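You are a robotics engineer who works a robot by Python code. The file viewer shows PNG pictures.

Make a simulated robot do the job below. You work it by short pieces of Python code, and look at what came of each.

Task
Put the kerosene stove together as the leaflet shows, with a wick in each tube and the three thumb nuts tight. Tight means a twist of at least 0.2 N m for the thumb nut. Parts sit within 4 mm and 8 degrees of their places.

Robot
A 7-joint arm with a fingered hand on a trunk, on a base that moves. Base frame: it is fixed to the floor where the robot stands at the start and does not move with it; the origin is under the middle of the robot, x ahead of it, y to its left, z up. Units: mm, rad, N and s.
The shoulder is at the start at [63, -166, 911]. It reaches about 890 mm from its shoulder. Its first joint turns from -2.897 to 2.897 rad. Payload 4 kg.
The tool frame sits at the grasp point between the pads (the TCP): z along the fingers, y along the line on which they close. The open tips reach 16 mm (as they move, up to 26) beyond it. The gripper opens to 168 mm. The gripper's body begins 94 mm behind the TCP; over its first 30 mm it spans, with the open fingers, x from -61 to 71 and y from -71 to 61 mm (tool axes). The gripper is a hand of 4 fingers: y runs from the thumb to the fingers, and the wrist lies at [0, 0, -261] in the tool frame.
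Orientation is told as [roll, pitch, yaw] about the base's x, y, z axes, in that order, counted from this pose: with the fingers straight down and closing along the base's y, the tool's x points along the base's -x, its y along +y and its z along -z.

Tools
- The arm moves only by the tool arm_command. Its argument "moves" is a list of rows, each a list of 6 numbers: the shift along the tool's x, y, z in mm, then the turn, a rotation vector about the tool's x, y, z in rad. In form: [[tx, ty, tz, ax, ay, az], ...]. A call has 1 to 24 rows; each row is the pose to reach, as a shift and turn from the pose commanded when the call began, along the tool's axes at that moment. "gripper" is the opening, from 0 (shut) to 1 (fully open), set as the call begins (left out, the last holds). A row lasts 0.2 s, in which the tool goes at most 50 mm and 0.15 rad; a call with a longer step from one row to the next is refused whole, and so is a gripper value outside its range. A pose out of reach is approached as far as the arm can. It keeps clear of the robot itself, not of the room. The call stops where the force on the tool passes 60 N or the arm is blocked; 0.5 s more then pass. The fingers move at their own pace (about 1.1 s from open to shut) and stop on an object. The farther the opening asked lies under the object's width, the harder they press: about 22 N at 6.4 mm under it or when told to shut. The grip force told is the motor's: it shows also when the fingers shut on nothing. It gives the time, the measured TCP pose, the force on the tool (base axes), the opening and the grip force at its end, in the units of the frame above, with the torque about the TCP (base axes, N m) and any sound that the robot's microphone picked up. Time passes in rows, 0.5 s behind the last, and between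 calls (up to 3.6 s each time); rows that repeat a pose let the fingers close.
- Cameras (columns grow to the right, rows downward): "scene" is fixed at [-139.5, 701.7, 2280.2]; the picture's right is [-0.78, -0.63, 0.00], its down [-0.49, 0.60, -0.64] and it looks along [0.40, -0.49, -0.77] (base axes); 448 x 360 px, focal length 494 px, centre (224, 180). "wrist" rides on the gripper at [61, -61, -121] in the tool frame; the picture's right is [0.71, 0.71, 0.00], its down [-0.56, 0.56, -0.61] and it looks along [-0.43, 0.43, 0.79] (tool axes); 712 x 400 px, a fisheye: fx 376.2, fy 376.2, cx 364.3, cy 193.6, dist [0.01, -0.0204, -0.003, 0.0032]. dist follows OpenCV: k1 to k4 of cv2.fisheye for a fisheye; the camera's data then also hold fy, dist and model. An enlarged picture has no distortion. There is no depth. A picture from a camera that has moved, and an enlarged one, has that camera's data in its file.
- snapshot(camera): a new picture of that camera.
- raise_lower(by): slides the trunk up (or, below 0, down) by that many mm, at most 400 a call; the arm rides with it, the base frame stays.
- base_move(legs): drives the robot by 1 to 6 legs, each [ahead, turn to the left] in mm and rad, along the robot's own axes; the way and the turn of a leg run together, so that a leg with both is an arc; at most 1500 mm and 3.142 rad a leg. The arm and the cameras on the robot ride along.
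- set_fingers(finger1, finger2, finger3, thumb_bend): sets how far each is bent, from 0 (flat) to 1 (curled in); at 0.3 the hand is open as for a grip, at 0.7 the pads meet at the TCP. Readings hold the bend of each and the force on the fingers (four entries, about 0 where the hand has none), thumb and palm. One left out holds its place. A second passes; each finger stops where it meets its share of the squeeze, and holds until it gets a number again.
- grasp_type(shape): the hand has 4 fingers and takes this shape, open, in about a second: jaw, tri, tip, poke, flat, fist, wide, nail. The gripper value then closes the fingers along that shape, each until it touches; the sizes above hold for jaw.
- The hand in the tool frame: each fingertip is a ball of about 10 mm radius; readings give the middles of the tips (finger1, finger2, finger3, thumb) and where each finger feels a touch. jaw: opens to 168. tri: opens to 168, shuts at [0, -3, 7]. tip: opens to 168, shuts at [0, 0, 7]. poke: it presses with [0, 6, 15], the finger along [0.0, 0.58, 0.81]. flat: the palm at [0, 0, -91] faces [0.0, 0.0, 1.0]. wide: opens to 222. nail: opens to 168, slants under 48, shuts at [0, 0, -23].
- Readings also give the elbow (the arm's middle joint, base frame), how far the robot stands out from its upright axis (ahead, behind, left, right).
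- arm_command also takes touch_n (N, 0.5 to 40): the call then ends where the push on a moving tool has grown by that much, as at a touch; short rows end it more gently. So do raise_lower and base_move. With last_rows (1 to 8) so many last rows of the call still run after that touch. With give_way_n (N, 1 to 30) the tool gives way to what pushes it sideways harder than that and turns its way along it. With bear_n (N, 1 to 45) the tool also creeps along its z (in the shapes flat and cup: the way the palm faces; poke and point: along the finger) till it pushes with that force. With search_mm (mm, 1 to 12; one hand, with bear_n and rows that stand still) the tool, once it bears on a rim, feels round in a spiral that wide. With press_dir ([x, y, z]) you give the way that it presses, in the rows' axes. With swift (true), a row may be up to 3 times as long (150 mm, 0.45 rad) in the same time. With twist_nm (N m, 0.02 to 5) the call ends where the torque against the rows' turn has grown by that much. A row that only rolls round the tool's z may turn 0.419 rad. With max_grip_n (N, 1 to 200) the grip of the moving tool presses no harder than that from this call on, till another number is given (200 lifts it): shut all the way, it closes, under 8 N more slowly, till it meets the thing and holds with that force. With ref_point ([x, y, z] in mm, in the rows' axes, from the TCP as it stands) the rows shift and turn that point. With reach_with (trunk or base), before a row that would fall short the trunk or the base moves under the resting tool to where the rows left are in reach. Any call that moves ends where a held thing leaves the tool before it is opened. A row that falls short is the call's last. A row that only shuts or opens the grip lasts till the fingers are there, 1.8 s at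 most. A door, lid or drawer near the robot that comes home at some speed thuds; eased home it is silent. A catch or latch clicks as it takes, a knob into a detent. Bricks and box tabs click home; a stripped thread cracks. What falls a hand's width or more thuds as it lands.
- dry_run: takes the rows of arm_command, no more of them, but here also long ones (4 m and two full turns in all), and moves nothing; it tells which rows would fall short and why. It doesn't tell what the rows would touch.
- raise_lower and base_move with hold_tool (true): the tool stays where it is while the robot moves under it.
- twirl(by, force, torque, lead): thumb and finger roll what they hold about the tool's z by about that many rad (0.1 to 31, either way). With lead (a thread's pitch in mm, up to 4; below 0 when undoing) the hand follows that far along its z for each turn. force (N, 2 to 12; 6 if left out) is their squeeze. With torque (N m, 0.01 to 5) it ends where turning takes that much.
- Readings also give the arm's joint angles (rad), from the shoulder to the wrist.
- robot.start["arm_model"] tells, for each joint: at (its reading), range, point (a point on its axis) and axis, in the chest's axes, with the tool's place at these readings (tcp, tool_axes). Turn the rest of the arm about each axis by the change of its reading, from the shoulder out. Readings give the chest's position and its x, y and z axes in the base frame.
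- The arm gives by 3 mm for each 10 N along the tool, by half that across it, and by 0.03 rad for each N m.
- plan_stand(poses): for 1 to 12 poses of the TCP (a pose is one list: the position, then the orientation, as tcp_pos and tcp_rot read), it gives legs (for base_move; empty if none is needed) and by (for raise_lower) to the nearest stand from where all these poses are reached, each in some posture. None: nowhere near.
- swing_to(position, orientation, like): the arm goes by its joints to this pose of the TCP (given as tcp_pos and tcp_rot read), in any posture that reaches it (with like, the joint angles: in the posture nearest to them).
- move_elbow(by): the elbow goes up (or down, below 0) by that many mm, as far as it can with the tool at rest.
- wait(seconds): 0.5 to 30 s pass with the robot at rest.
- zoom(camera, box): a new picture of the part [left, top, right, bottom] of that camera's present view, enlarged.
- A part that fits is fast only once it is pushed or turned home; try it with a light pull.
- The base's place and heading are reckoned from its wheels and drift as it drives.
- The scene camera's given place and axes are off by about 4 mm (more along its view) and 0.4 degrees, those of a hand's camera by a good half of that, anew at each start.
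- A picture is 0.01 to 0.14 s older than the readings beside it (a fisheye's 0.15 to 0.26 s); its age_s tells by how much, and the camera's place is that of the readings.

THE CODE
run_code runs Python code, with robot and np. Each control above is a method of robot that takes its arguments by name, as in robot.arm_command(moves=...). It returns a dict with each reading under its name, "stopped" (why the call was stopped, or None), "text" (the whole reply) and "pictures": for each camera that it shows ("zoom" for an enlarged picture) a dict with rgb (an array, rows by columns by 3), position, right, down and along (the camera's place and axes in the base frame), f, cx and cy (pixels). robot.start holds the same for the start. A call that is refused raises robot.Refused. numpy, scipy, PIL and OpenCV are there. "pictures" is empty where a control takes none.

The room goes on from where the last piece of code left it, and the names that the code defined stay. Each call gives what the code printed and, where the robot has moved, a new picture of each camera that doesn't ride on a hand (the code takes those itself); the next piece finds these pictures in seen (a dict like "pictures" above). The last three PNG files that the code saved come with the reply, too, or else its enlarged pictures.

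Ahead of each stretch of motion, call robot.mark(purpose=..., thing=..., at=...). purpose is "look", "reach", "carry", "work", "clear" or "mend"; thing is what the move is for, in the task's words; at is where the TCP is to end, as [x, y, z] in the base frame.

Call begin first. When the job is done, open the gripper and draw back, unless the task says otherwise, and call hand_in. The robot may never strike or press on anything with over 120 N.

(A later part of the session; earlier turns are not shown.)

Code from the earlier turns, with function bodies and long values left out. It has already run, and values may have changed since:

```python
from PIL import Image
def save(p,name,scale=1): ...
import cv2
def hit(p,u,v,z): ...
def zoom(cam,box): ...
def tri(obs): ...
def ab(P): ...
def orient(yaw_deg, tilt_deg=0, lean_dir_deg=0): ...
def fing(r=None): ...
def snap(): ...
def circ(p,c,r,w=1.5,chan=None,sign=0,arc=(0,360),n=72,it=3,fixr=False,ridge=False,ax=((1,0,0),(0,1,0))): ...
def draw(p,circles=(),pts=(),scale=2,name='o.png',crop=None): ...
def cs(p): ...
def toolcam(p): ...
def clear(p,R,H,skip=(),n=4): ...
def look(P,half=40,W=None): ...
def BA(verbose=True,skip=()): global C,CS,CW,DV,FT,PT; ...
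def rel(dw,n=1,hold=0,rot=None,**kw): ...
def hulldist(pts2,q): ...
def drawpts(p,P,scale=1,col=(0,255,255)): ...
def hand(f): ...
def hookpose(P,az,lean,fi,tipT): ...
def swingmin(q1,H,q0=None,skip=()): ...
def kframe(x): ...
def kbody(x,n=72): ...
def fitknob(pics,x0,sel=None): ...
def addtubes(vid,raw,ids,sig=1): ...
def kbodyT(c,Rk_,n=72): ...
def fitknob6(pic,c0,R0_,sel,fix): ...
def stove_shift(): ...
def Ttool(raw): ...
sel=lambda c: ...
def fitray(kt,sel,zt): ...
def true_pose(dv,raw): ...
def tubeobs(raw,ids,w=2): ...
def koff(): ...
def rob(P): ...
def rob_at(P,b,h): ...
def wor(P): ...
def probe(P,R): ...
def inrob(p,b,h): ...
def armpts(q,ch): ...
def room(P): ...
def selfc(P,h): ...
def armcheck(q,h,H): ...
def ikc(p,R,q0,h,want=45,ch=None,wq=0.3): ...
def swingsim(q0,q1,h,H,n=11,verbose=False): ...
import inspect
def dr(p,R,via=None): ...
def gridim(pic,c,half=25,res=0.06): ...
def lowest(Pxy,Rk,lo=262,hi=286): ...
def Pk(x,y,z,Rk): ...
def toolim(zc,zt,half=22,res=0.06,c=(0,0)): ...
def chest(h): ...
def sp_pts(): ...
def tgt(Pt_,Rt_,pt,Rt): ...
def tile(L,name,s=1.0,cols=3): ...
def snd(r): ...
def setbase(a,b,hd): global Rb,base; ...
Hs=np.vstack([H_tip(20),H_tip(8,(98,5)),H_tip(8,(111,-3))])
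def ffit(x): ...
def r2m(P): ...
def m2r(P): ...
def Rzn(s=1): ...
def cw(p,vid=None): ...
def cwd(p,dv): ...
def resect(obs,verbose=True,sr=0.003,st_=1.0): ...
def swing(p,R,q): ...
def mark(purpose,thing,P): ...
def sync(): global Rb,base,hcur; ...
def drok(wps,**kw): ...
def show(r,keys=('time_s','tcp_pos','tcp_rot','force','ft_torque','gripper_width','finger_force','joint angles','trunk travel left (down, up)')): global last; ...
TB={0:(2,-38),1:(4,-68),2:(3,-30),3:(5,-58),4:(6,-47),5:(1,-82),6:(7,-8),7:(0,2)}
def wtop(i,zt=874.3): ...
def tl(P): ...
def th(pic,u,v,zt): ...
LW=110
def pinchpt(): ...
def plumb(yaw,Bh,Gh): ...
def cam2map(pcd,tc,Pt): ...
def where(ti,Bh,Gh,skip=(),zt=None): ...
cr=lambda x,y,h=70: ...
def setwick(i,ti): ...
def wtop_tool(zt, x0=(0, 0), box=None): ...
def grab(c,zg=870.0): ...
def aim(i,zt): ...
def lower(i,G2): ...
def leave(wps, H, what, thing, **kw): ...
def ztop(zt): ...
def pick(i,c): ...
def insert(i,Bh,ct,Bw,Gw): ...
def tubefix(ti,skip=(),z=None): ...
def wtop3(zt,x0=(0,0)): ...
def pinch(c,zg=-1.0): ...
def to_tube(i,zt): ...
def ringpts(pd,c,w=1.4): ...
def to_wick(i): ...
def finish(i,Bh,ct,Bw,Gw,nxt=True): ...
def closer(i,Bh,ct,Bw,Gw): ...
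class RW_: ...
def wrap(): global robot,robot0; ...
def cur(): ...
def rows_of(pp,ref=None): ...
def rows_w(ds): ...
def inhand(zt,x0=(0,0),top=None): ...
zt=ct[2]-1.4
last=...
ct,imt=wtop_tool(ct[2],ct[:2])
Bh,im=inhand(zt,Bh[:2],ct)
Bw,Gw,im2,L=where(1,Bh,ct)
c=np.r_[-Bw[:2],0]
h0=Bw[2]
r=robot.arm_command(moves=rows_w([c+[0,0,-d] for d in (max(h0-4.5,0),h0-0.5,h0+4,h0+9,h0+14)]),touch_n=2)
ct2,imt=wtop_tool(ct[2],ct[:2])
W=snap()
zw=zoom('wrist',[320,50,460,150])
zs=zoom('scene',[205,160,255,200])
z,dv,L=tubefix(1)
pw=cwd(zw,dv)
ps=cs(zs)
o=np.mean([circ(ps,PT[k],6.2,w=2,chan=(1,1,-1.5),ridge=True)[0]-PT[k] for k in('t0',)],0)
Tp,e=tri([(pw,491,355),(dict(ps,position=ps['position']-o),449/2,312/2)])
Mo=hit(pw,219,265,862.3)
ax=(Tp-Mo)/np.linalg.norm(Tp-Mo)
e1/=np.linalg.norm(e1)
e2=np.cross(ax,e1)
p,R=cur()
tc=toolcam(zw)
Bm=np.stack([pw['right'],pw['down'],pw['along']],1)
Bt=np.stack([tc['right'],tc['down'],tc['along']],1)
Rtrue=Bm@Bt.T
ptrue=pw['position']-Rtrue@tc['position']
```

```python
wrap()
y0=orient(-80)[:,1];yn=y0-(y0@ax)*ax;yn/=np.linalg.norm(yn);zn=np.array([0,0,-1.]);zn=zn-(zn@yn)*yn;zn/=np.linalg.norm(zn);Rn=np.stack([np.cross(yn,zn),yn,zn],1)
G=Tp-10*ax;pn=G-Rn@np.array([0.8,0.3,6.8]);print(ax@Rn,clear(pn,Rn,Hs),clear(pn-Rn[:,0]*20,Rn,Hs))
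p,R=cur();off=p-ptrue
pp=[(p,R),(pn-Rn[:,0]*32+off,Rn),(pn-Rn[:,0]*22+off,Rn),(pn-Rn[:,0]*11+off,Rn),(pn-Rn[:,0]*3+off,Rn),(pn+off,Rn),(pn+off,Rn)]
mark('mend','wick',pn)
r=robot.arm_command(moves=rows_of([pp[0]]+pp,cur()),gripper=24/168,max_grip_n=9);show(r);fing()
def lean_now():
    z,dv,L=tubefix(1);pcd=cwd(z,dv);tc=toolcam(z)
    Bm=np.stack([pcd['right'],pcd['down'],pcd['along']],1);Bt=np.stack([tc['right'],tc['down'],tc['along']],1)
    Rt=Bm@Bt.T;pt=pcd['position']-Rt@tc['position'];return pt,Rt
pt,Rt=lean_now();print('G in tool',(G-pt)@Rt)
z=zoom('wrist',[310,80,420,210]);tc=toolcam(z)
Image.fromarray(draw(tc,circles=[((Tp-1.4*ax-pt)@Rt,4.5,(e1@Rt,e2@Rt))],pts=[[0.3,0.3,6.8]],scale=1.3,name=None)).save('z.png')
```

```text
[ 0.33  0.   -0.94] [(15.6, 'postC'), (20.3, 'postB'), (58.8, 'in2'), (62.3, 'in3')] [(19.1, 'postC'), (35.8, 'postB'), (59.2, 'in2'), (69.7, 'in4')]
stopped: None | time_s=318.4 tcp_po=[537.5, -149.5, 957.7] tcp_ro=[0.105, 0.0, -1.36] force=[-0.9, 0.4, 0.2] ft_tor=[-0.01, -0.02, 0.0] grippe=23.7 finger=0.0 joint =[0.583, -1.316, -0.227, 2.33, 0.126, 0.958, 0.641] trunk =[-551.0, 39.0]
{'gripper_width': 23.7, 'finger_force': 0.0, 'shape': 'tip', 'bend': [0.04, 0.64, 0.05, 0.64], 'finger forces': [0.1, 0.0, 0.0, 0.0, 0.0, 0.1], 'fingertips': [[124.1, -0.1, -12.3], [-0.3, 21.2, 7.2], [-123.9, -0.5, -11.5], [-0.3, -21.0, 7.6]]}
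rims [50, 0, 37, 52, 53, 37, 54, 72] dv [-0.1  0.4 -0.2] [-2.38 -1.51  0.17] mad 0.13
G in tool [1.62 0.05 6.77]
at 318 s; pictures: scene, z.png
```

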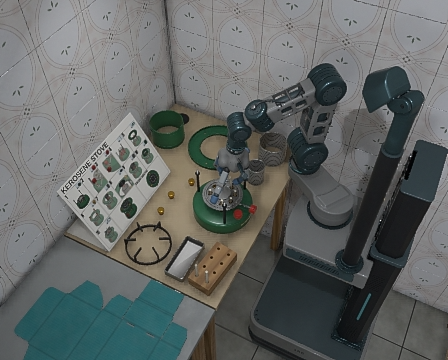

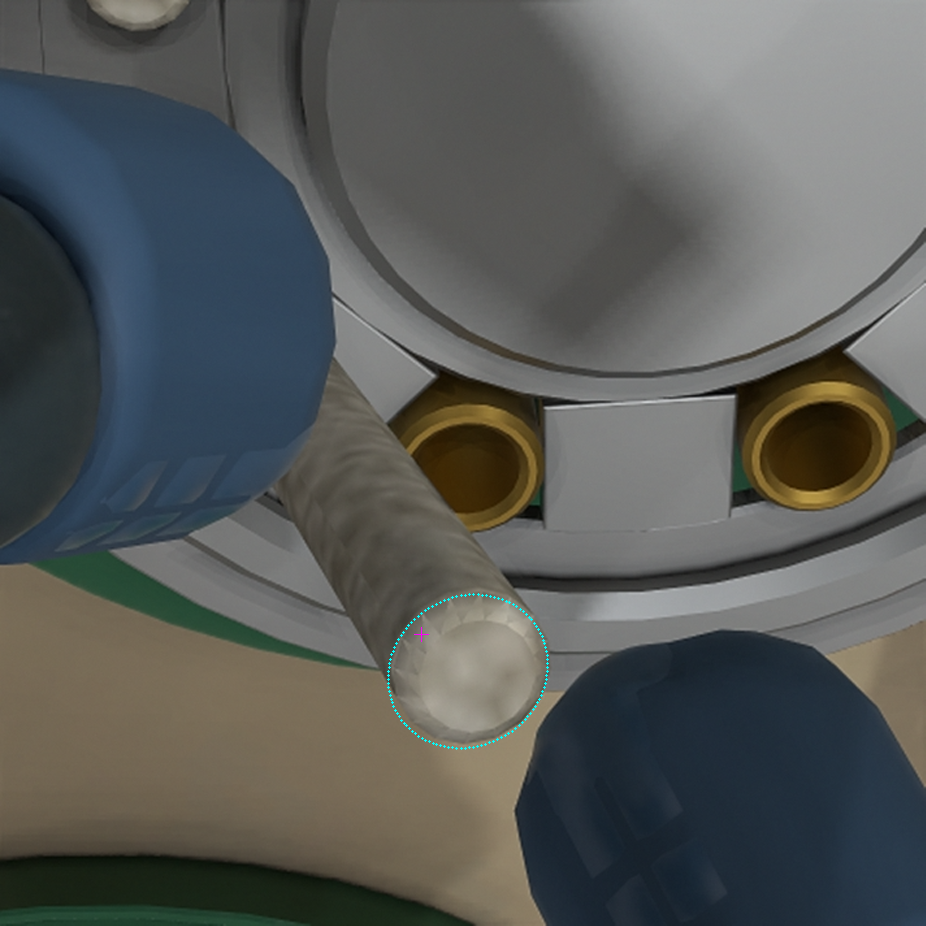

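```python
wrap()
r=rel([0,0,0],gripper=0.0,max_grip_n=3);fing()
t=last.get('touch');assert t and t[1] and t[3] and abs(pinchpt()[0])<3
pt,Rt=lean_now();Gp=pt+Rt@np.r_[pinchpt()[0]/0.65+1.5,pinchpt()[1:]]
Bt_=PT['t1']+[0,0,-5];Lr=np.linalg.norm(Gp-Bt_);a0v=(Gp-Bt_)/Lr;print(Gp,Lr,a0v)
p,R=cur();ds=[]
for s,dl in ((0.12,0),(0.3,0),(0.5,0.3),(0.7,0.8),(0.87,1.5),(0.97,2.5),(1,4),(1,4)):
    v=a0v*(1-s)+np.array([0,0,1.])*s;v/=np.linalg.norm(v);ds.append(Bt_+v*(Lr-dl)-Gp)
print([clear(pt+d,Rt,Hs,n=1)[0] for d in ds[::2]])
r=robot.arm_command(moves=rows_w(ds),touch_n=3);show(r);fing()
pt,Rt=lean_now();print('pinch-tube',pt+Rt@np.r_[1.5,0.3,7]-PT['t1'])
tile([zoom('wrist',[310,60,420,210]),zoom('scene',[220,162,252,192])],'z.png')
```

```text
stopped: None | time_s=320.0 tcp_po=[537.5, -149.7, 957.6] tcp_ro=[0.105, 0.0, -1.36] force=[-0.4, -0.4, -0.5] ft_tor=[0.0, 0.01, 0.04] grippe=6.5 finger=3.0 joint =[0.583, -1.314, -0.227, 2.33, 0.124, 0.958, 0.641] trunk =[-551.0, 39.0]
{'gripper_width': 6.5, 'finger_force': 3.0, 'shape': 'tip', 'bend': [0.13, 0.69, 0.1, 0.69], 'finger forces': [0.0, 2.6, 0.0, 0.0, 2.5, 0.1], 'fingertips': [[115.0, -0.3, -6.2], [0.1, 12.2, 8.3], [-117.6, -0.2, -7.1], [0.6, -12.0, 6.4]], 'touch': [None, [-1.4, 4.7, 5.7], None, [-1.5, -4.1, 6.1]]}
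rims [40, 0, 37, 52, 53, 38, 54, 72] dv [-0.3  0.3  0.2] [-2.96 -0.38  0.6 ] mad 0.13
[ 538.1  -152.2   952.05] 99.80751107494578 [-0.15  0.28  0.95]
[(16.8, 'postC'), (22.3, 'postC'), (28.7, 'postC'), (29.1, 'postC')]
stopped: None | time_s=322.0 tcp_po=[551.2, -178.2, 957.5] tcp_ro=[0.105, 0.0, -1.36] force=[0.5, -0.1, 0.1] ft_tor=[0.0, 0.01, 0.0] grippe=6.6 finger=2.8 joint =[0.651, -1.267, -0.234, 2.33, 0.106, 0.958, 0.541] trunk =[-551.0, 39.0]
{'gripper_width': 6.6, 'finger_force': 2.8, 'shape': 'tip', 'bend': [0.15, 0.69, 0.11, 0.68], 'finger forces': [0.1, 2.2, 0.1, 0.1, 2.2, 0.0], 'fingertips': [[112.1, 0.8, -3.3], [0.1, 12.2, 8.3], [-117.3, -0.2, -6.4], [0.6, -12.0, 6.4]], 'touch': [None, [-2.8, 4.7, 5.8], None, [-1.7, -4.4, 6.9]]}
rims [72, 45, 35, 0, 0, 42, 54, 72] dv [-0.4  0.5  2.5] [-1.39  1.75  1.09] mad 0.14
pinch-tube [-0.61  2.66 90.55]
at 322 s; pictures: scene, z.png
```

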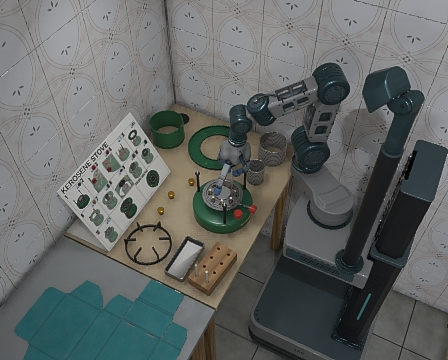

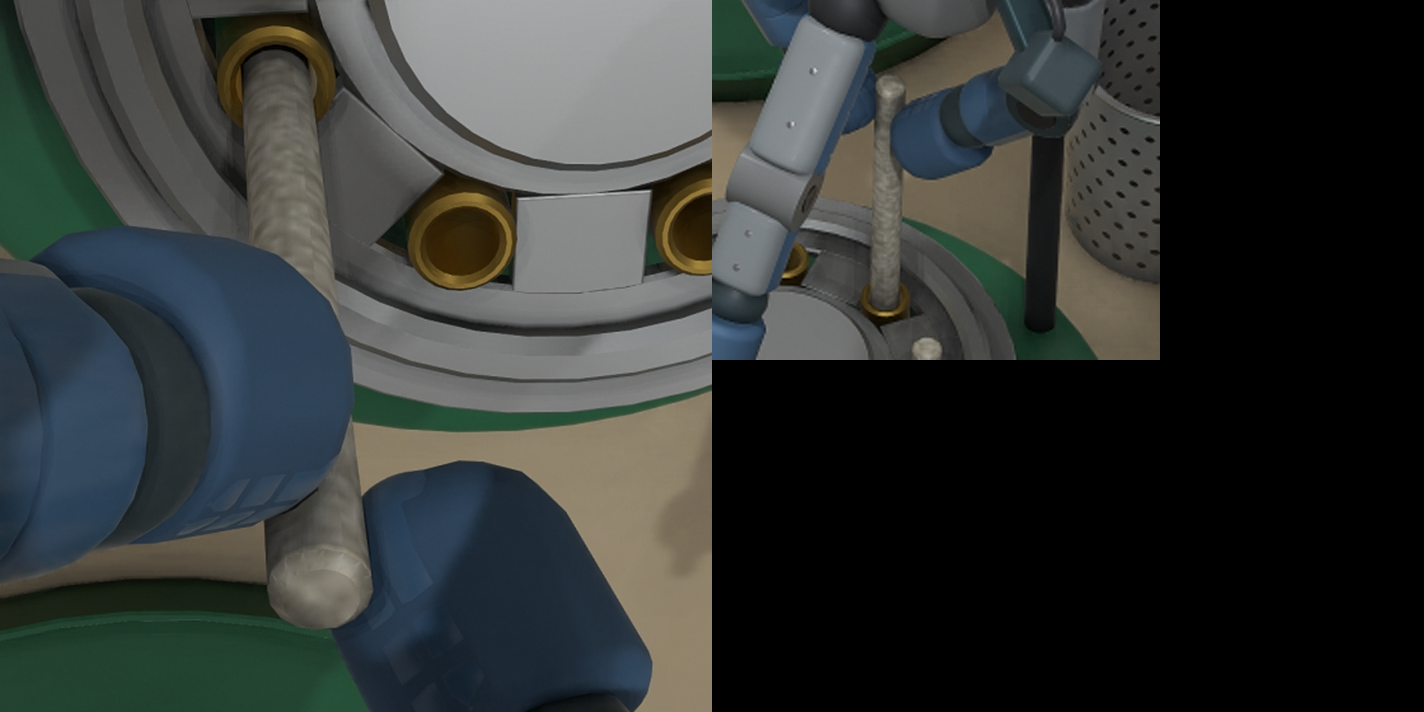

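```python
wrap();print([clear(pt-[0,0,d],Rt,Hs,n=2) for d in (30,45,57)])
mark('carry','wick',np.r_[PT['t1'][:2],902])
c=np.array([0.1,0.5,0])
r=robot.arm_command(moves=rows_w([c+[0,0,-d] for d in np.linspace(4,55,12)]),touch_n=2.5);show(r);fing()
za=zoom('wrist',[300,90,430,220]);ims=[za]
if not r['stopped']:
    setwick(5,1);c,im=to_wick(6);ims.append(im)
tile(ims,'z.png')
```

```text
[[(17.6, 'postC'), (26.8, 'postB')], [(12.8, 'postC'), (21.5, 'in2')], [(11.7, 'postC'), (12.3, 'in2')]]
stopped: None | time_s=324.8 tcp_po=[554.0, -178.1, 902.8] tcp_ro=[0.105, 0.0, -1.36] force=[0.8, 0.2, -0.3] ft_tor=[-0.05, 0.01, -0.02] grippe=6.6 finger=3.2 joint =[0.639, -1.246, -0.117, 2.44, 0.082, 0.731, 0.564] trunk =[-551.0, 39.0]
{'gripper_width': 6.6, 'finger_force': 3.2, 'shape': 'tip', 'bend': [0.15, 0.69, 0.11, 0.68], 'finger forces': [0.0, 2.2, 0.0, 0.0, 2.2, 0.0], 'fingertips': [[112.1, 0.8, -3.3], [0.1, 12.2, 8.3], [-117.3, -0.2, -6.4], [0.6, -12.0, 6.4]], 'touch': [None, [-1.8, 5.6, 5.8], None, [-2.1, -4.1, 6.9]]}
[('in1', (14.0, [556.0, -180.0, 909.0])), ('postC', (19.8, [556.0, -180.0, 921.0])), ('w7', (20.9, [436.0, 150.0, 875.0])), ('postB', (33.2, [556.0, -180.0, 957.0]))]
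stopped: None | time_s=329.5 tcp_po=[432.2, 149.9, 869.8] tcp_ro=[0.001, 0.004, -0.432] force=[1.3, -0.6, -0.1] ft_tor=[0.0, -0.03, 0.0] grippe=21.6 finger=0.1 joint =[0.04, -1.237, 0.529, 1.689, -0.003, 0.922, 0.29] trunk =[-551.0, 39.0]
top in tool [-0.01  1.46 -1.1 ] 0.03 71 753
   radius 4.537 0.029 dz -1.0 -> [ 0.28  1.19 -1.58]
at 329 s; pictures: scene, z.png
```

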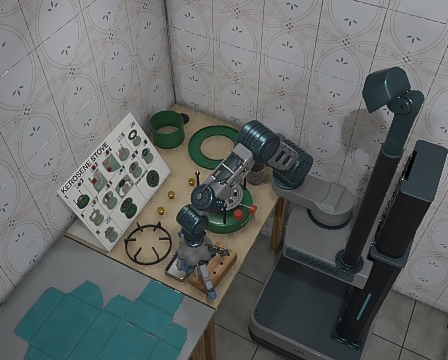

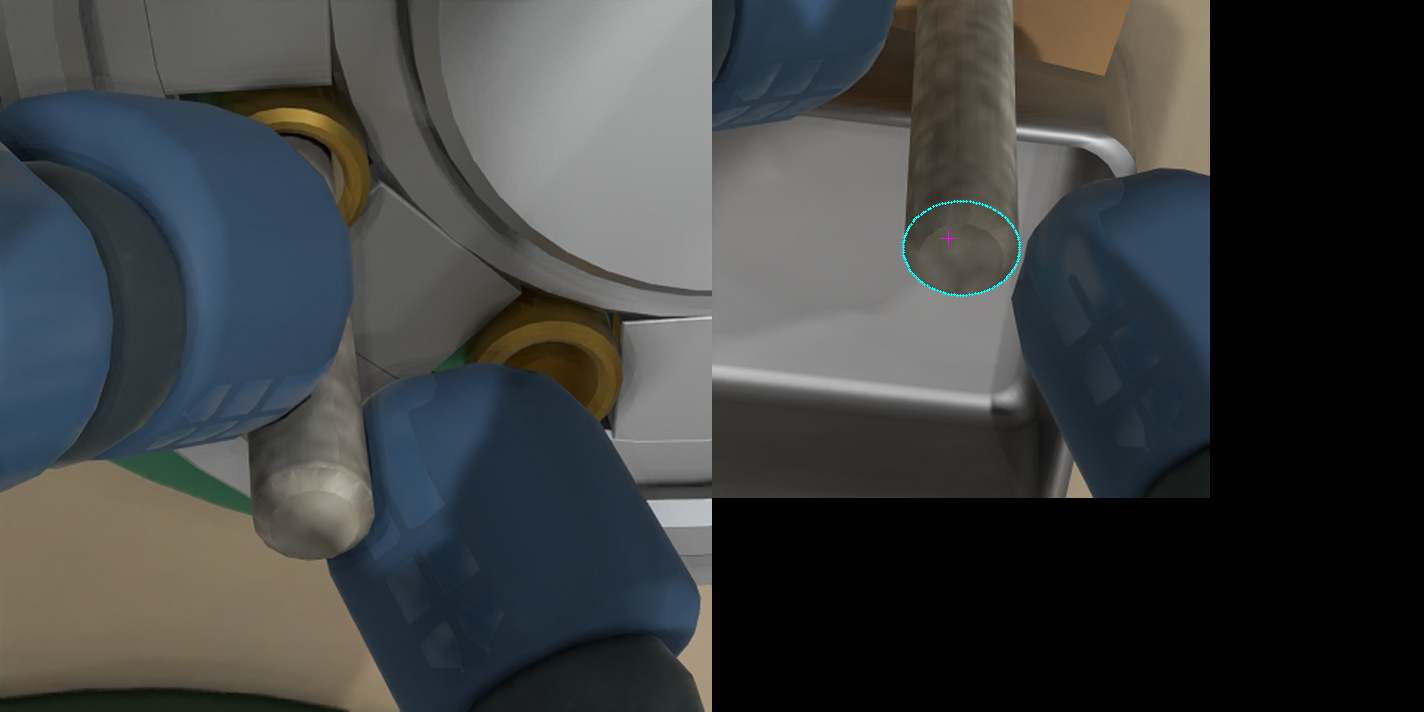

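```python
wrap()
exec(inspect.getsource(pinch).replace("max_grip_n=3","max_grip_n=4.5")) if False else None
def pinch(c,zg=-1.0,F=4.5):
    if abs(c[0]-1.4)>1.5 or abs(c[1]-0.4)>2.5 or c[2]>1.5:
        d=[float(c[0]-1.4),float(c[1]-0.4),float(max(c[2]-zg,0)),0,0,0]
        r=robot.arm_command(moves=[d,d]);show(r)
        c,im=wtop3(c[2]-d[2])
        if abs(c[0]-1.4)>2: raise RuntimeError('off centre')
    r=rel([0,0,0],gripper=0.0,max_grip_n=F);fing()
    t=last.get('touch')
    if not t or t[1] is None or t[3] is None or abs(pinchpt()[0])>3: raise RuntimeError('bad pinch')
    c,im=wtop3(c[2],pinchpt()[:2]);return c[2]-1.4
c,im=wtop3(c[2],c[:2])
zt=pinch(c)
to_tube(6,zt)
Bh,ct,Bw,Gw,L,ims=aim(6,zt);tile(ims,'z.png',0.75)
```

```text
top in tool [ 0.26  1.21 -1.58] 0.02 69 771
   radius 4.518 0.03 dz -0.5 -> [ 0.4   1.08 -1.8 ]
stopped: None | time_s=330.8 tcp_po=[432.3, 150.2, 869.5] tcp_ro=[0.001, 0.004, -0.432] force=[0.1, 0.4, 0.4] ft_tor=[0.02, 0.0, 0.0] grippe=3.4 finger=4.8 joint =[0.04, -1.237, 0.529, 1.689, -0.003, 0.922, 0.29] trunk =[-551.0, 39.0]
{'gripper_width': 3.4, 'finger_force': 4.8, 'shape': 'tip', 'bend': [0.12, 0.69, 0.13, 0.69], 'finger forces': [0.0, 4.5, 0.0, 0.0, 4.4, 0.0], 'fingertips': [[115.1, -0.1, -5.1], [-0.3, 11.5, 7.3], [-114.6, 0.5, -5.3], [-0.3, -11.8, 7.1]], 'touch': [None, [-0.5, 4.1, 6.2], None, [-0.7, -5.4, 7.1]]}
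top in tool [-0.58 -0.32 -1.8 ] 0.02 72 618
   radius 4.52 0.025 dz -0.5 -> [-0.42 -0.46 -2.06]
[('bowl', (11.8, [604.0, -142.0, 982.0])), ('in5', (13.2, [571.0, -89.0, 1003.0])), ('in6', (15.0, [584.0, -109.0, 1004.0])), ('w7', (20.9, [435.0, 149.0, 876.0])), ('postC', (40.0, [540.0, -38.0, 1002.0]))]
stopped: None | time_s=334.4 tcp_po=[601.7, -139.2, 976.5] tcp_ro=[0.006, 0.0, -0.136] force=[0.0, -0.7, 0.2] ft_tor=[0.0, 0.0, 0.02] grippe=4.1 finger=4.5 joint =[0.661, -1.171, 0.056, 1.946, -0.005, 1.134, -0.695] trunk =[-551.0, 39.0]
{'gripper_width': 4.1, 'finger_force': 4.5, 'shape': 'tip', 'bend': [0.2, 0.69, 0.2, 0.69], 'finger forces': [0.0, 4.5, 0.0, 0.1, 4.6, 0.0], 'fingertips': [[105.8, -0.1, 1.5], [-0.3, 11.5, 7.3], [-105.7, 0.5, 0.8], [-0.3, -11.8, 7.1]], 'touch': [None, [-1.3, 3.9, 6.8], None, [-1.0, -4.8, 7.1]]}
top in tool [-0.52 -0.81 -2.06] 0.02 72 1035
bottom in hand [ -0.57   0.75 105.14] 0.04 72
rims [72, 0, 0, 0, 54, 54, 54, 56] dv [-0.3 -0.4  2.6] [-0.1   1.38  1.89] mad 0.16
bottom - tube [-0.95  3.88 12.3 ] pinch - tube [ -1.6    1.85 119.49]
at 334 s; pictures: scene, z.png
```

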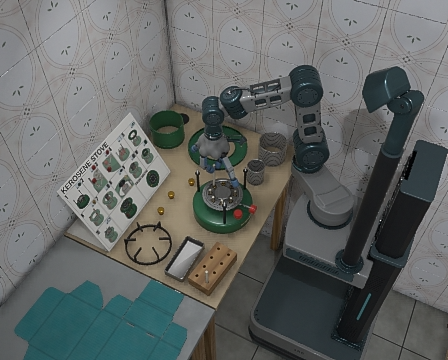

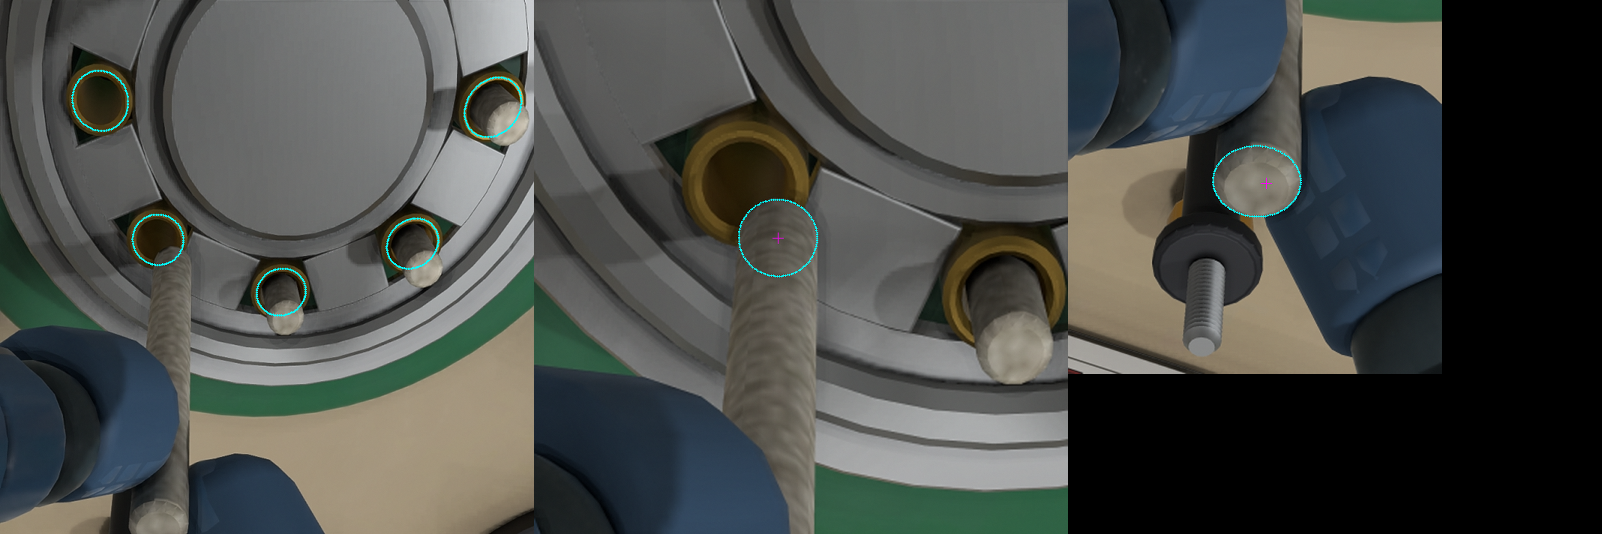

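```python
wrap()
def finish(i,Bh,ct,Bw,Gw,nxt=True):
    ti=TB[i][0]
    if np.linalg.norm(Bw[:2])>2.2:
        closer(i,Bh,ct,Bw,Gw);ct,imt=wtop_tool(ct[2],ct[:2]);Bh,im=inhand(Bh[2]+1.4-LW,Bh[:2],ct);Bw,Gw,im2,L=where(ti,Bh,ct)
    if np.linalg.norm(Bw[:2])>2.5: raise RuntimeError('still off')
    c=np.r_[-Bw[:2]*0.9,0];h0=Bw[2]
    r=robot.arm_command(moves=rows_w([c+[0,0,-d] for d in [max(h0-4.5,1)]+[h0+k for k in(-1.5,1,4,9,14)]]),touch_n=1.6);show(r)
    ct2,imt=wtop_tool(ct[2],ct[:2]);B2,G2,im2,L=where(ti,Bh,ct2);ims=[im2,zoom('wrist',[310,60,420,210])]
    ok=not r['stopped'] and np.linalg.norm(ct2-ct)<1.5 and np.linalg.norm(G2[:2])<3.5;print('inserted',ok);c=None
    tile(ims,'z.png',0.75)
    if ok:
        lower(i,G2)
        if nxt: c,im=to_wick(i+1);ims.append(im)
    tile(ims,'z.png',0.75);return c
c=finish(6,Bh,ct,Bw,Gw)
```

```text
stopped: None | time_s=335.1 tcp_po=[602.6, -142.4, 973.3] tcp_ro=[-0.021, 0.005, -0.134] force=[0.0, 0.0, -1.1] ft_tor=[0.02, 0.01, -0.02] grippe=4.1 finger=5.1 joint =[0.651, -1.168, 0.077, 1.943, 0.023, 1.141, -0.714] trunk =[-551.0, 39.0]
rims [72, 0, 0, 0, 53, 54, 54, 53] dv [-0.1 -0.1  1.5] [-2.15  1.52  2.41] mad 0.16
bottom - tube [-0.91 -0.11  8.02] pinch - tube [ -0.69   0.22 115.23]
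top in tool [-0.52 -0.81 -2.06] 0.03 72 1172
bottom in hand [ -0.51   0.71 105.14] 0.02 72
rims [72, 0, 0, 0, 53, 54, 54, 53] dv [-0.1 -0.1  1.5] [-2.14  1.52  2.4 ] mad 0.16
bottom - tube [-0.97 -0.14  8.01] pinch - tube [ -0.68   0.22 115.22]
stopped: None | time_s=336.9 tcp_po=[603.7, -140.1, 951.3] tcp_ro=[-0.021, 0.005, -0.134] force=[-0.8, 0.2, -0.5] ft_tor=[-0.01, -0.01, 0.0] grippe=3.4 finger=4.1 joint =[0.654, -1.169, 0.112, 1.981, 0.019, 1.068, -0.71] trunk =[-551.0, 39.0]
top in tool [-0.47 -0.19 -2.06] 0.02 72 1049
rims [72, 0, 0, 0, 41, 54, 54, 52] dv [-0.3 -0.3  2.1] [-1.44  0.43  2.12] mad 0.17
bottom - tube [  0.29   0.   -14.42] pinch - tube [ 0.82  1.03 92.78]
inserted True
stopped: None | time_s=339.4 tcp_po=[603.2, -141.9, 899.8] tcp_ro=[-0.021, 0.005, -0.134] force=[-0.3, -0.2, -0.4] ft_tor=[0.0, 0.01, 0.02] grippe=3.4 finger=4.9 joint =[0.66, -1.176, 0.202, 2.063, 0.016, 0.894, -0.705] trunk =[-551.0, 39.0]
[('in6', (13.2, [606.0, -144.0, 906.0])), ('postA', (28.0, [606.0, -144.0, 930.0])), ('postC', (37.1, [517.0, -23.0, 989.0])), ('block', (45.3, [395.0, 146.0, 870.0]))]
stopped: None | time_s=344.2 tcp_po=[390.9, 147.2, 868.4] tcp_ro=[0.001, -0.002, -0.052] force=[-0.3, 0.2, -0.2] ft_tor=[-0.03, -0.02, -0.06] grippe=21.6 finger=0.0 joint =[-0.003, -1.292, 0.48, 1.766, 0.002, 0.894, 0.002] trunk =[-551.0, 39.0]
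top in tool [ 1.18 -0.09 -2.5 ] 0.03 72 870
   radius 4.453 0.023 dz 1.2 -> [ 0.82  0.25 -1.9 ]
at 344 s; pictures: scene, z.png
```

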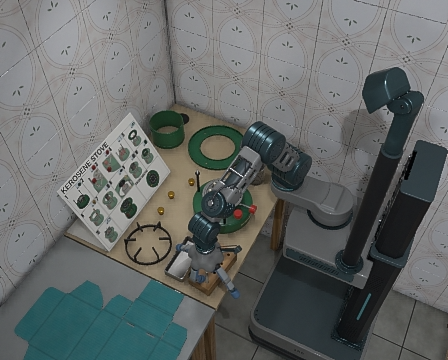

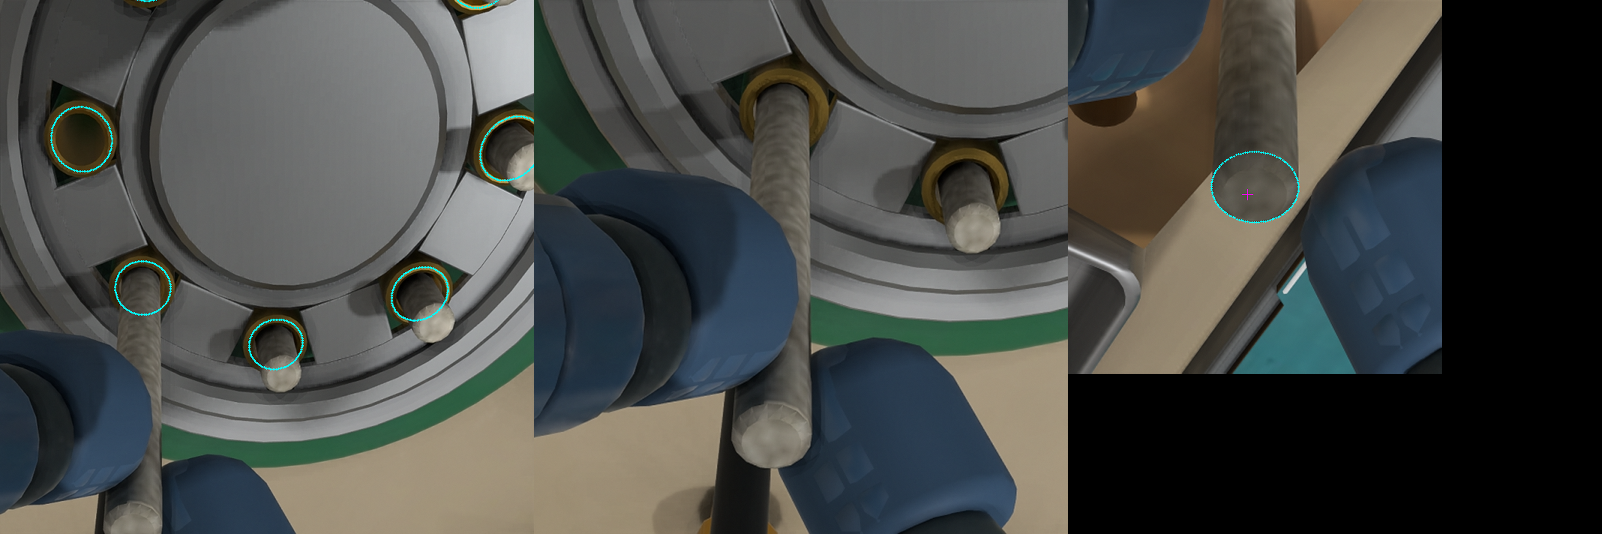

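```python
wrap()
zt=pinch(c)
to_tube(7,zt)
Bh,ct,Bw,Gw,L,ims=aim(7,zt);tile(ims,'z.png',0.75)
V14=dict(W=snap());save(V14['W'],'w.png',1.5)
```

```text
stopped: None | time_s=345.6 tcp_po=[391.0, 147.2, 868.4] tcp_ro=[0.001, -0.002, -0.052] force=[-0.1, 0.1, 0.5] ft_tor=[0.02, 0.03, 0.01] grippe=2.4 finger=4.3 joint =[-0.003, -1.292, 0.48, 1.766, 0.002, 0.894, 0.002] trunk =[-551.0, 39.0]
{'gripper_width': 2.4, 'finger_force': 4.3, 'shape': 'tip', 'bend': [0.12, 0.69, 0.12, 0.69], 'finger forces': [0.1, 5.5, 0.0, 0.0, 5.5, 0.0], 'fingertips': [[116.5, 0.4, -5.8], [0.0, 12.0, 6.7], [-115.9, 0.2, -6.0], [0.0, -11.7, 6.4]], 'touch': [None, [-0.1, 4.4, 7.0], None, [-0.1, -4.1, 7.3]]}
top in tool [ 0.47 -0.07 -1.9 ] 0.02 72 831
   radius 4.531 0.024 dz -0.8 -> [ 0.71 -0.3  -2.3 ]
[('bowl', (11.6, [586.0, -172.0, 982.0])), ('in5', (14.4, [555.0, -93.0, 1003.0])), ('in7', (24.7, [577.0, -148.0, 1004.0])), ('in6', (28.4, [568.0, -126.0, 1003.0])), ('postC', (33.4, [538.0, -49.0, 1003.0]))]
stopped: None | time_s=349.3 tcp_po=[583.4, -169.4, 978.2] tcp_ro=[-0.004, -0.001, 0.039] force=[0.5, 0.5, 0.5] ft_tor=[-0.01, 0.01, -0.01] grippe=2.2 finger=3.8 joint =[0.728, -1.223, -0.021, 2.039, 0.009, 1.127, -0.894] trunk =[-551.0, 39.0]
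{'gripper_width': 2.2, 'finger_force': 3.8, 'shape': 'tip', 'bend': [0.22, 0.69, 0.21, 0.69], 'finger forces': [0.0, 5.5, 0.0, 0.0, 5.5, 0.0], 'fingertips': [[104.1, -0.1, 0.8], [0.4, 11.7, 8.7], [-105.3, -0.7, 1.6], [-0.6, -11.5, 7.5]], 'touch': [None, [0.2, 5.3, 7.5], None, [-0.4, -4.7, 7.2]]}
top in tool [ 0.83  0.55 -2.3 ] 0.03 71 895
bottom in hand [  1.23  -2.19 104.9 ] 0.02 72
rims [50, 50, 52, 53, 54, 53, 53, 25] dv [-0.2  0.   0.5] [-2.    1.23  2.19] mad 0.06
bottom - tube [-2.73 -0.34 12.63] pinch - tube [ -2.61   2.96 119.82]
at 349 s; pictures: scene, z.png, w.png
```

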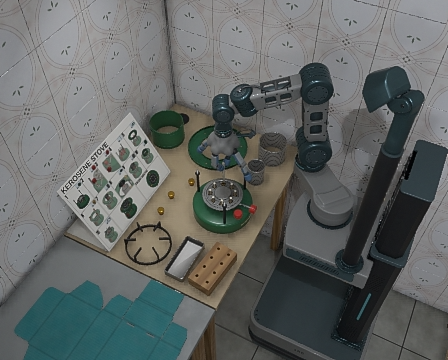

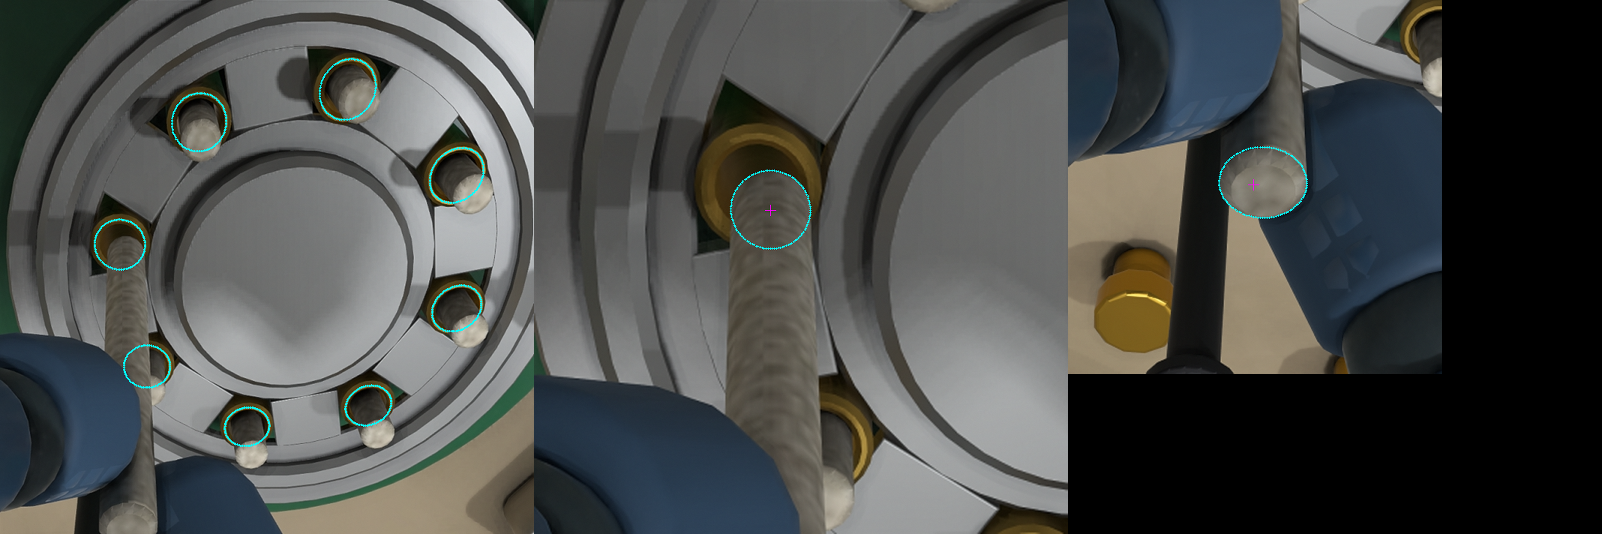

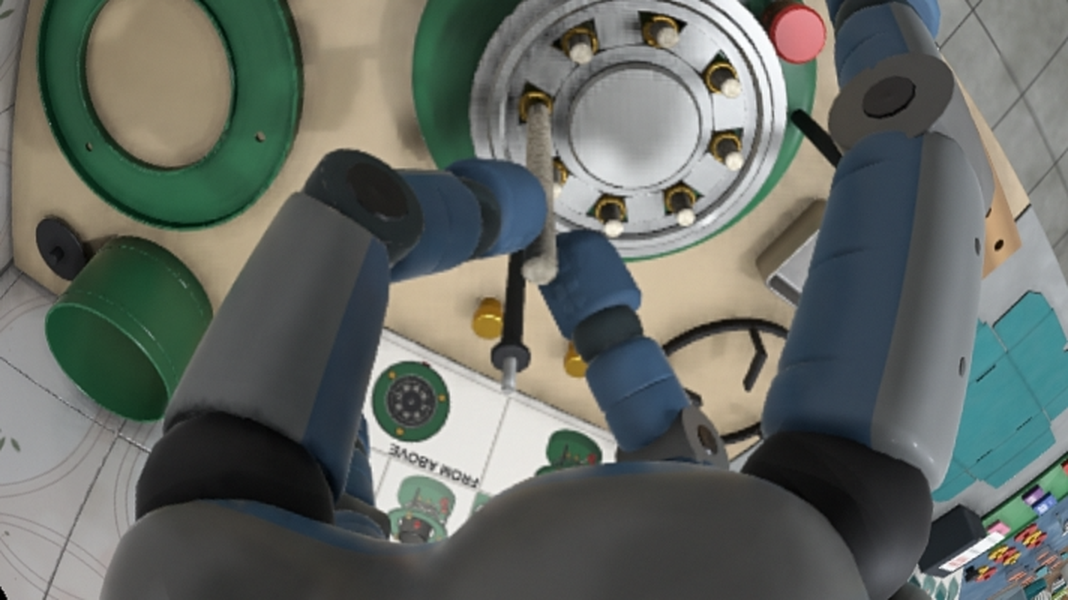

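```python
import inspect
wrap()
W=snap();V15={'W':W}
save(W,'a.png',1.6)
S=robot.snapshot(camera='scene')['pictures']['scene'];V15['S']=S
for k in('h1','h2','h3'): V15[k]=look(PT[k],25,W)
V15['plate']=look([780.7,-367,765],90,W)
tile([V15[k] for k in('h1','h2','h3','plate')],'b.png',1,2)
from PIL import Image
Image.open('leaf.png').save('c.png')
print(Bh,ct,Bw,Gw)
```

```text
[  1.23  -2.19 104.9 ] [ 0.83  0.55 -2.3 ] [-2.73 -0.34 12.63] [ -2.61   2.96 119.82]
at 349 s; pictures: a.png, b.png, c.png
```

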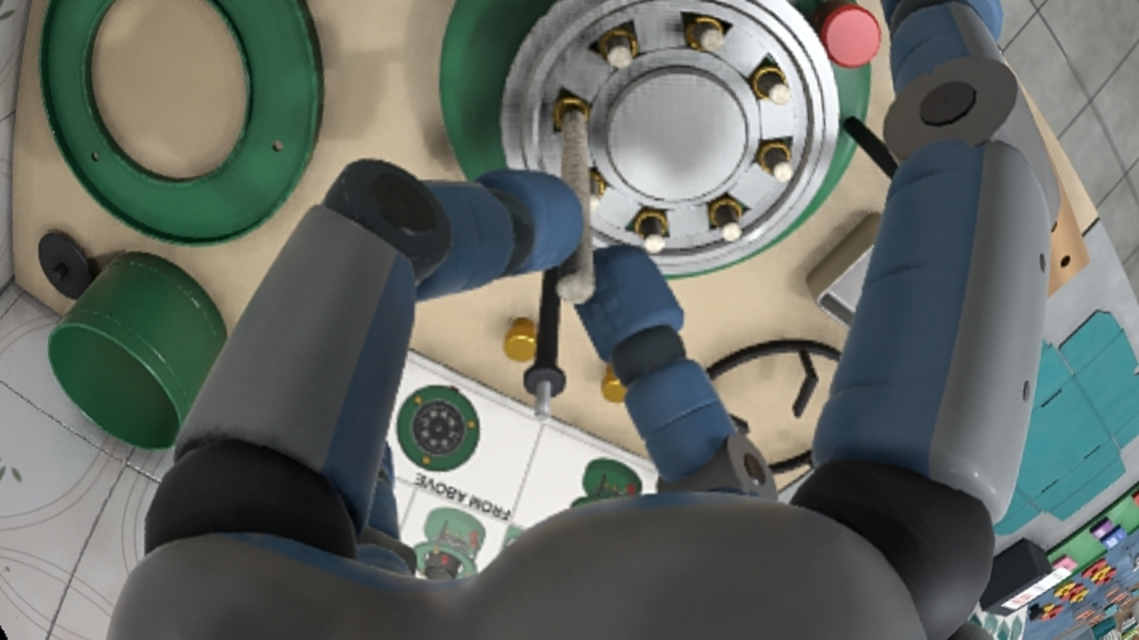

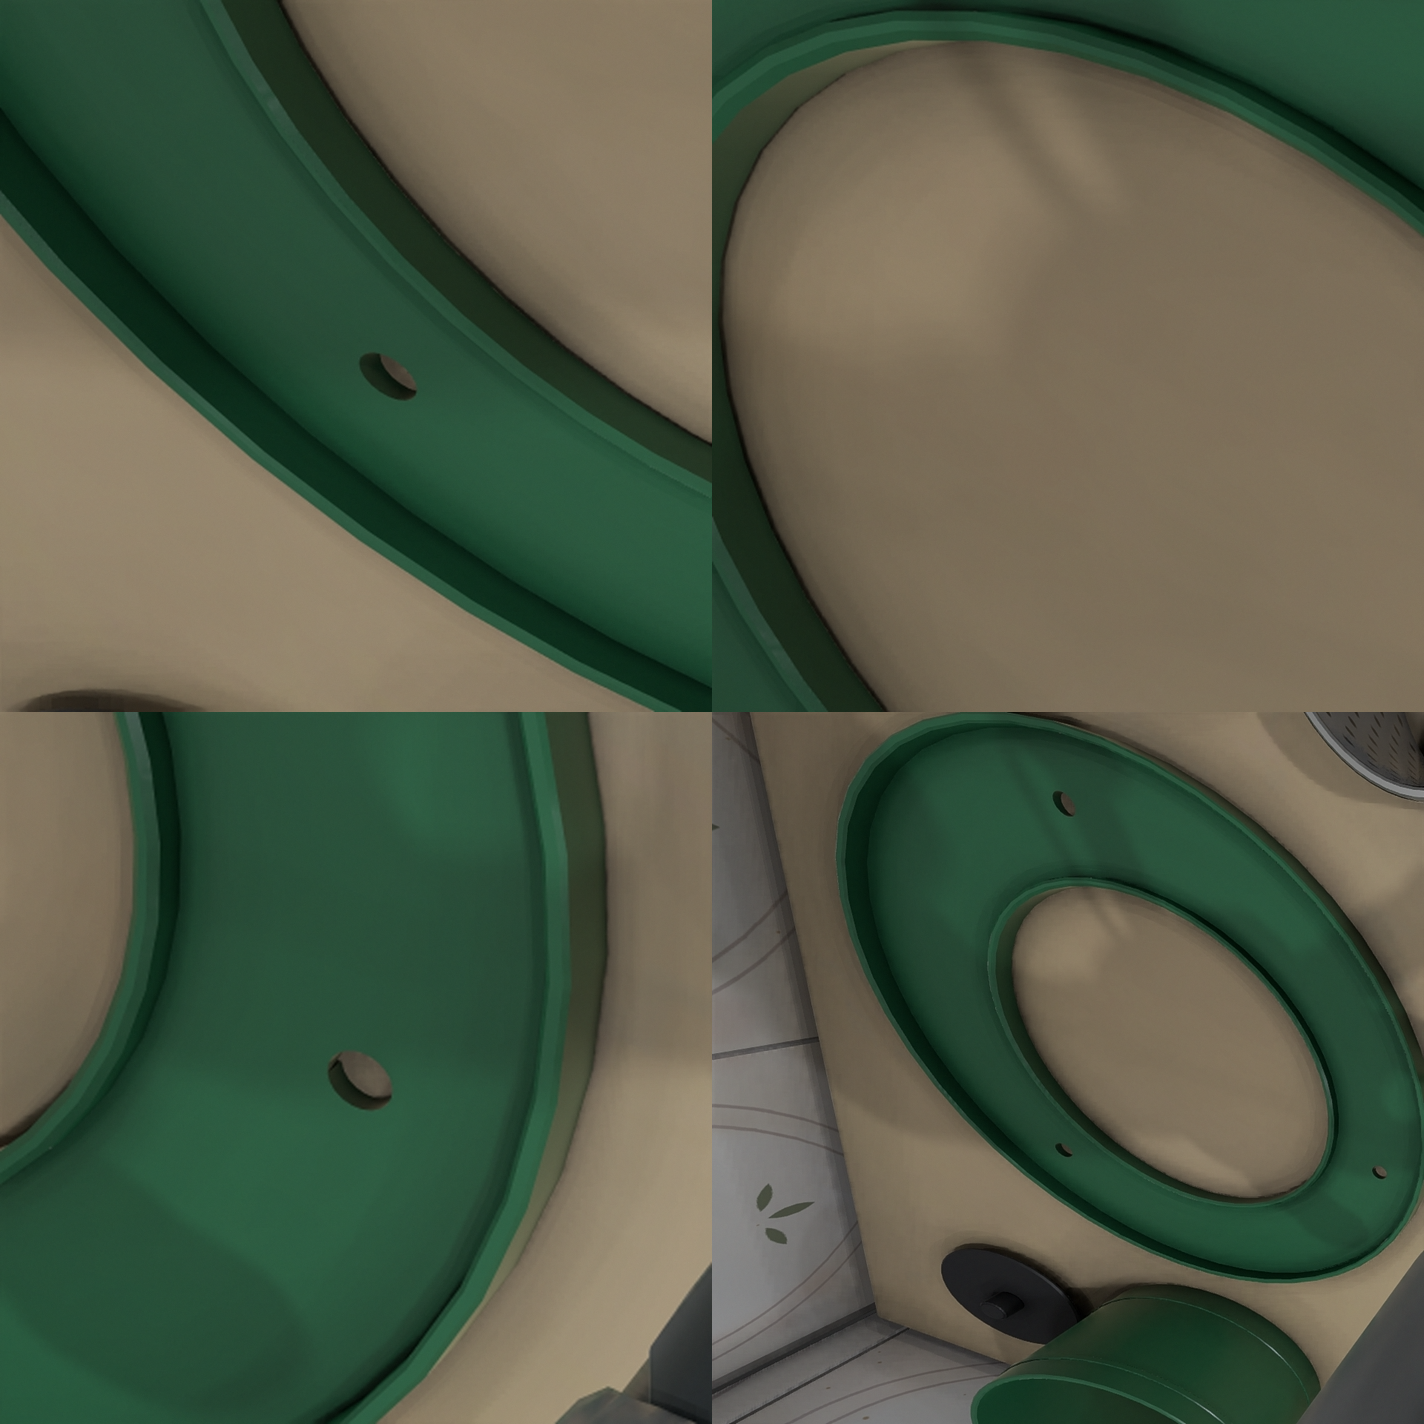

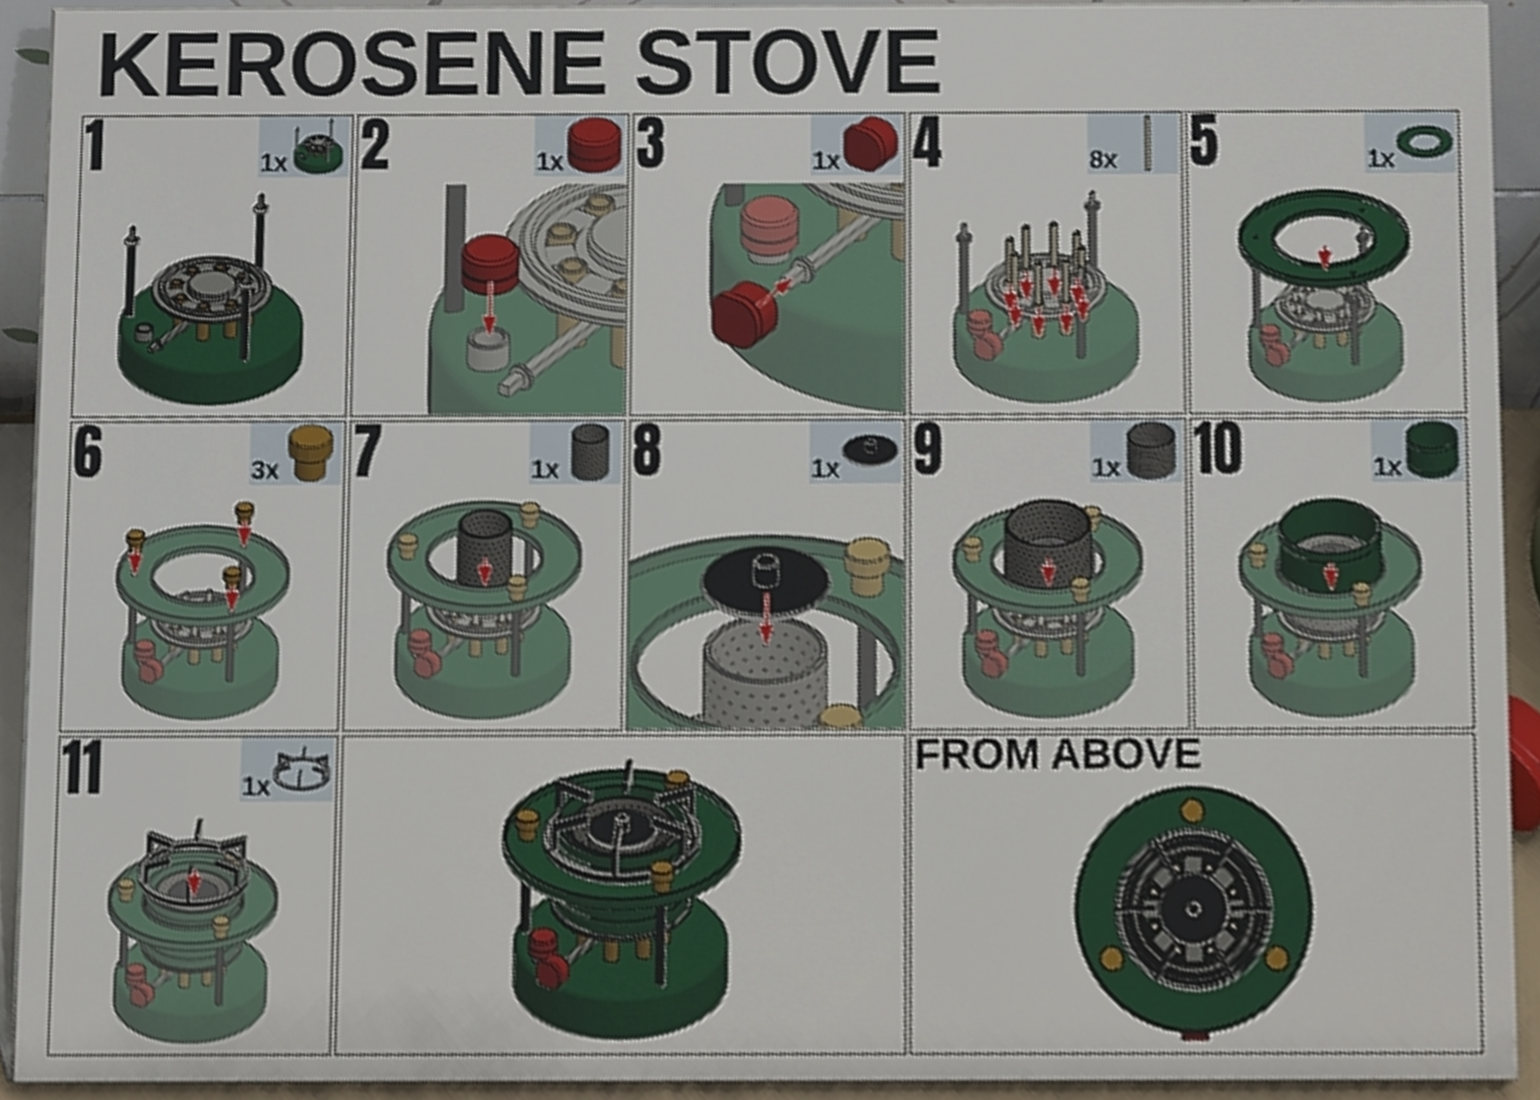

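```python
wrap()
V15['spr']=zoom('wrist',[10,130,80,200]);V15['drum']=zoom('wrist',[10,140,160,290]);V15['n3']=zoom('wrist',[300,185,355,265])
z_,dv15,L_=tubefix(1);V15['dv']=dv15
V15['h2']=zoom('wrist',[60,0,160,60])
finish(7,Bh,ct,Bw,Gw,nxt=False)
tile([V15['spr'],V15['drum'],V15['n3']],'b.png',0.75)
```

```text
rims [48, 48, 52, 53, 53, 53, 53, 25] dv [-0.2  0.1  0.4] [-1.95  1.24  1.95] mad 0.06
stopped: None | time_s=350.2 tcp_po=[586.3, -172.5, 971.3] tcp_ro=[0.027, -0.003, 0.038] force=[0.5, -0.1, -0.1] ft_tor=[-0.05, -0.02, 0.01] grippe=0.7 finger=4.2 joint =[0.756, -1.21, -0.019, 2.059, -0.047, 1.082, -0.887] trunk =[-551.0, 39.0]
rims [47, 50, 51, 54, 53, 53, 54, 24] dv [-0.6 -0.3  1.5] [-0.4   1.62  0.74] mad 0.09
bottom - tube [-1.2   0.37  5.59] pinch - tube [ -1.08  -0.03 112.82]
top in tool [ 0.85  0.35 -2.3 ] 0.03 60 900
bottom in hand [  1.28  -1.74 104.9 ] 0.02 72
rims [47, 51, 51, 54, 53, 53, 54, 24] dv [-0.5 -0.3  1.5] [-0.39  1.61  0.76] mad 0.08
bottom - tube [-1.25  0.81  5.61] pinch - tube [ -1.09  -0.24 112.83]
stopped: None | time_s=351.9 tcp_po=[586.6, -175.4, 952.2] tcp_ro=[0.027, -0.003, 0.038] force=[0.4, 0.0, -0.2] ft_tor=[-0.03, -0.03, 0.01] grippe=0.6 finger=4.5 joint =[0.759, -1.21, 0.012, 2.096, -0.042, 1.014, -0.897] trunk =[-551.0, 39.0]
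top in tool [ 1.02 -0.64 -2.3 ] 0.03 72 1121
rims [50, 53, 52, 54, 53, 54, 46, 28] dv [-0.5 -0.4  0.7] [-0.43  2.83  0.79] mad 0.09
bottom - tube [  0.49  -0.27 -13.5 ] pinch - tube [ 0.61 -2.16 93.69]
inserted True
stopped: None | time_s=354.4 tcp_po=[587.8, -172.6, 899.7] tcp_ro=[0.027, -0.001, 0.038] force=[0.2, -0.8, -0.8] ft_tor=[-0.02, -0.01, 0.01] grippe=0.6 finger=4.3 joint =[0.754, -1.21, 0.115, 2.178, -0.033, 0.829, -0.902] trunk =[-551.0, 39.0]
at 354 s; pictures: scene, z.png, b.png
```

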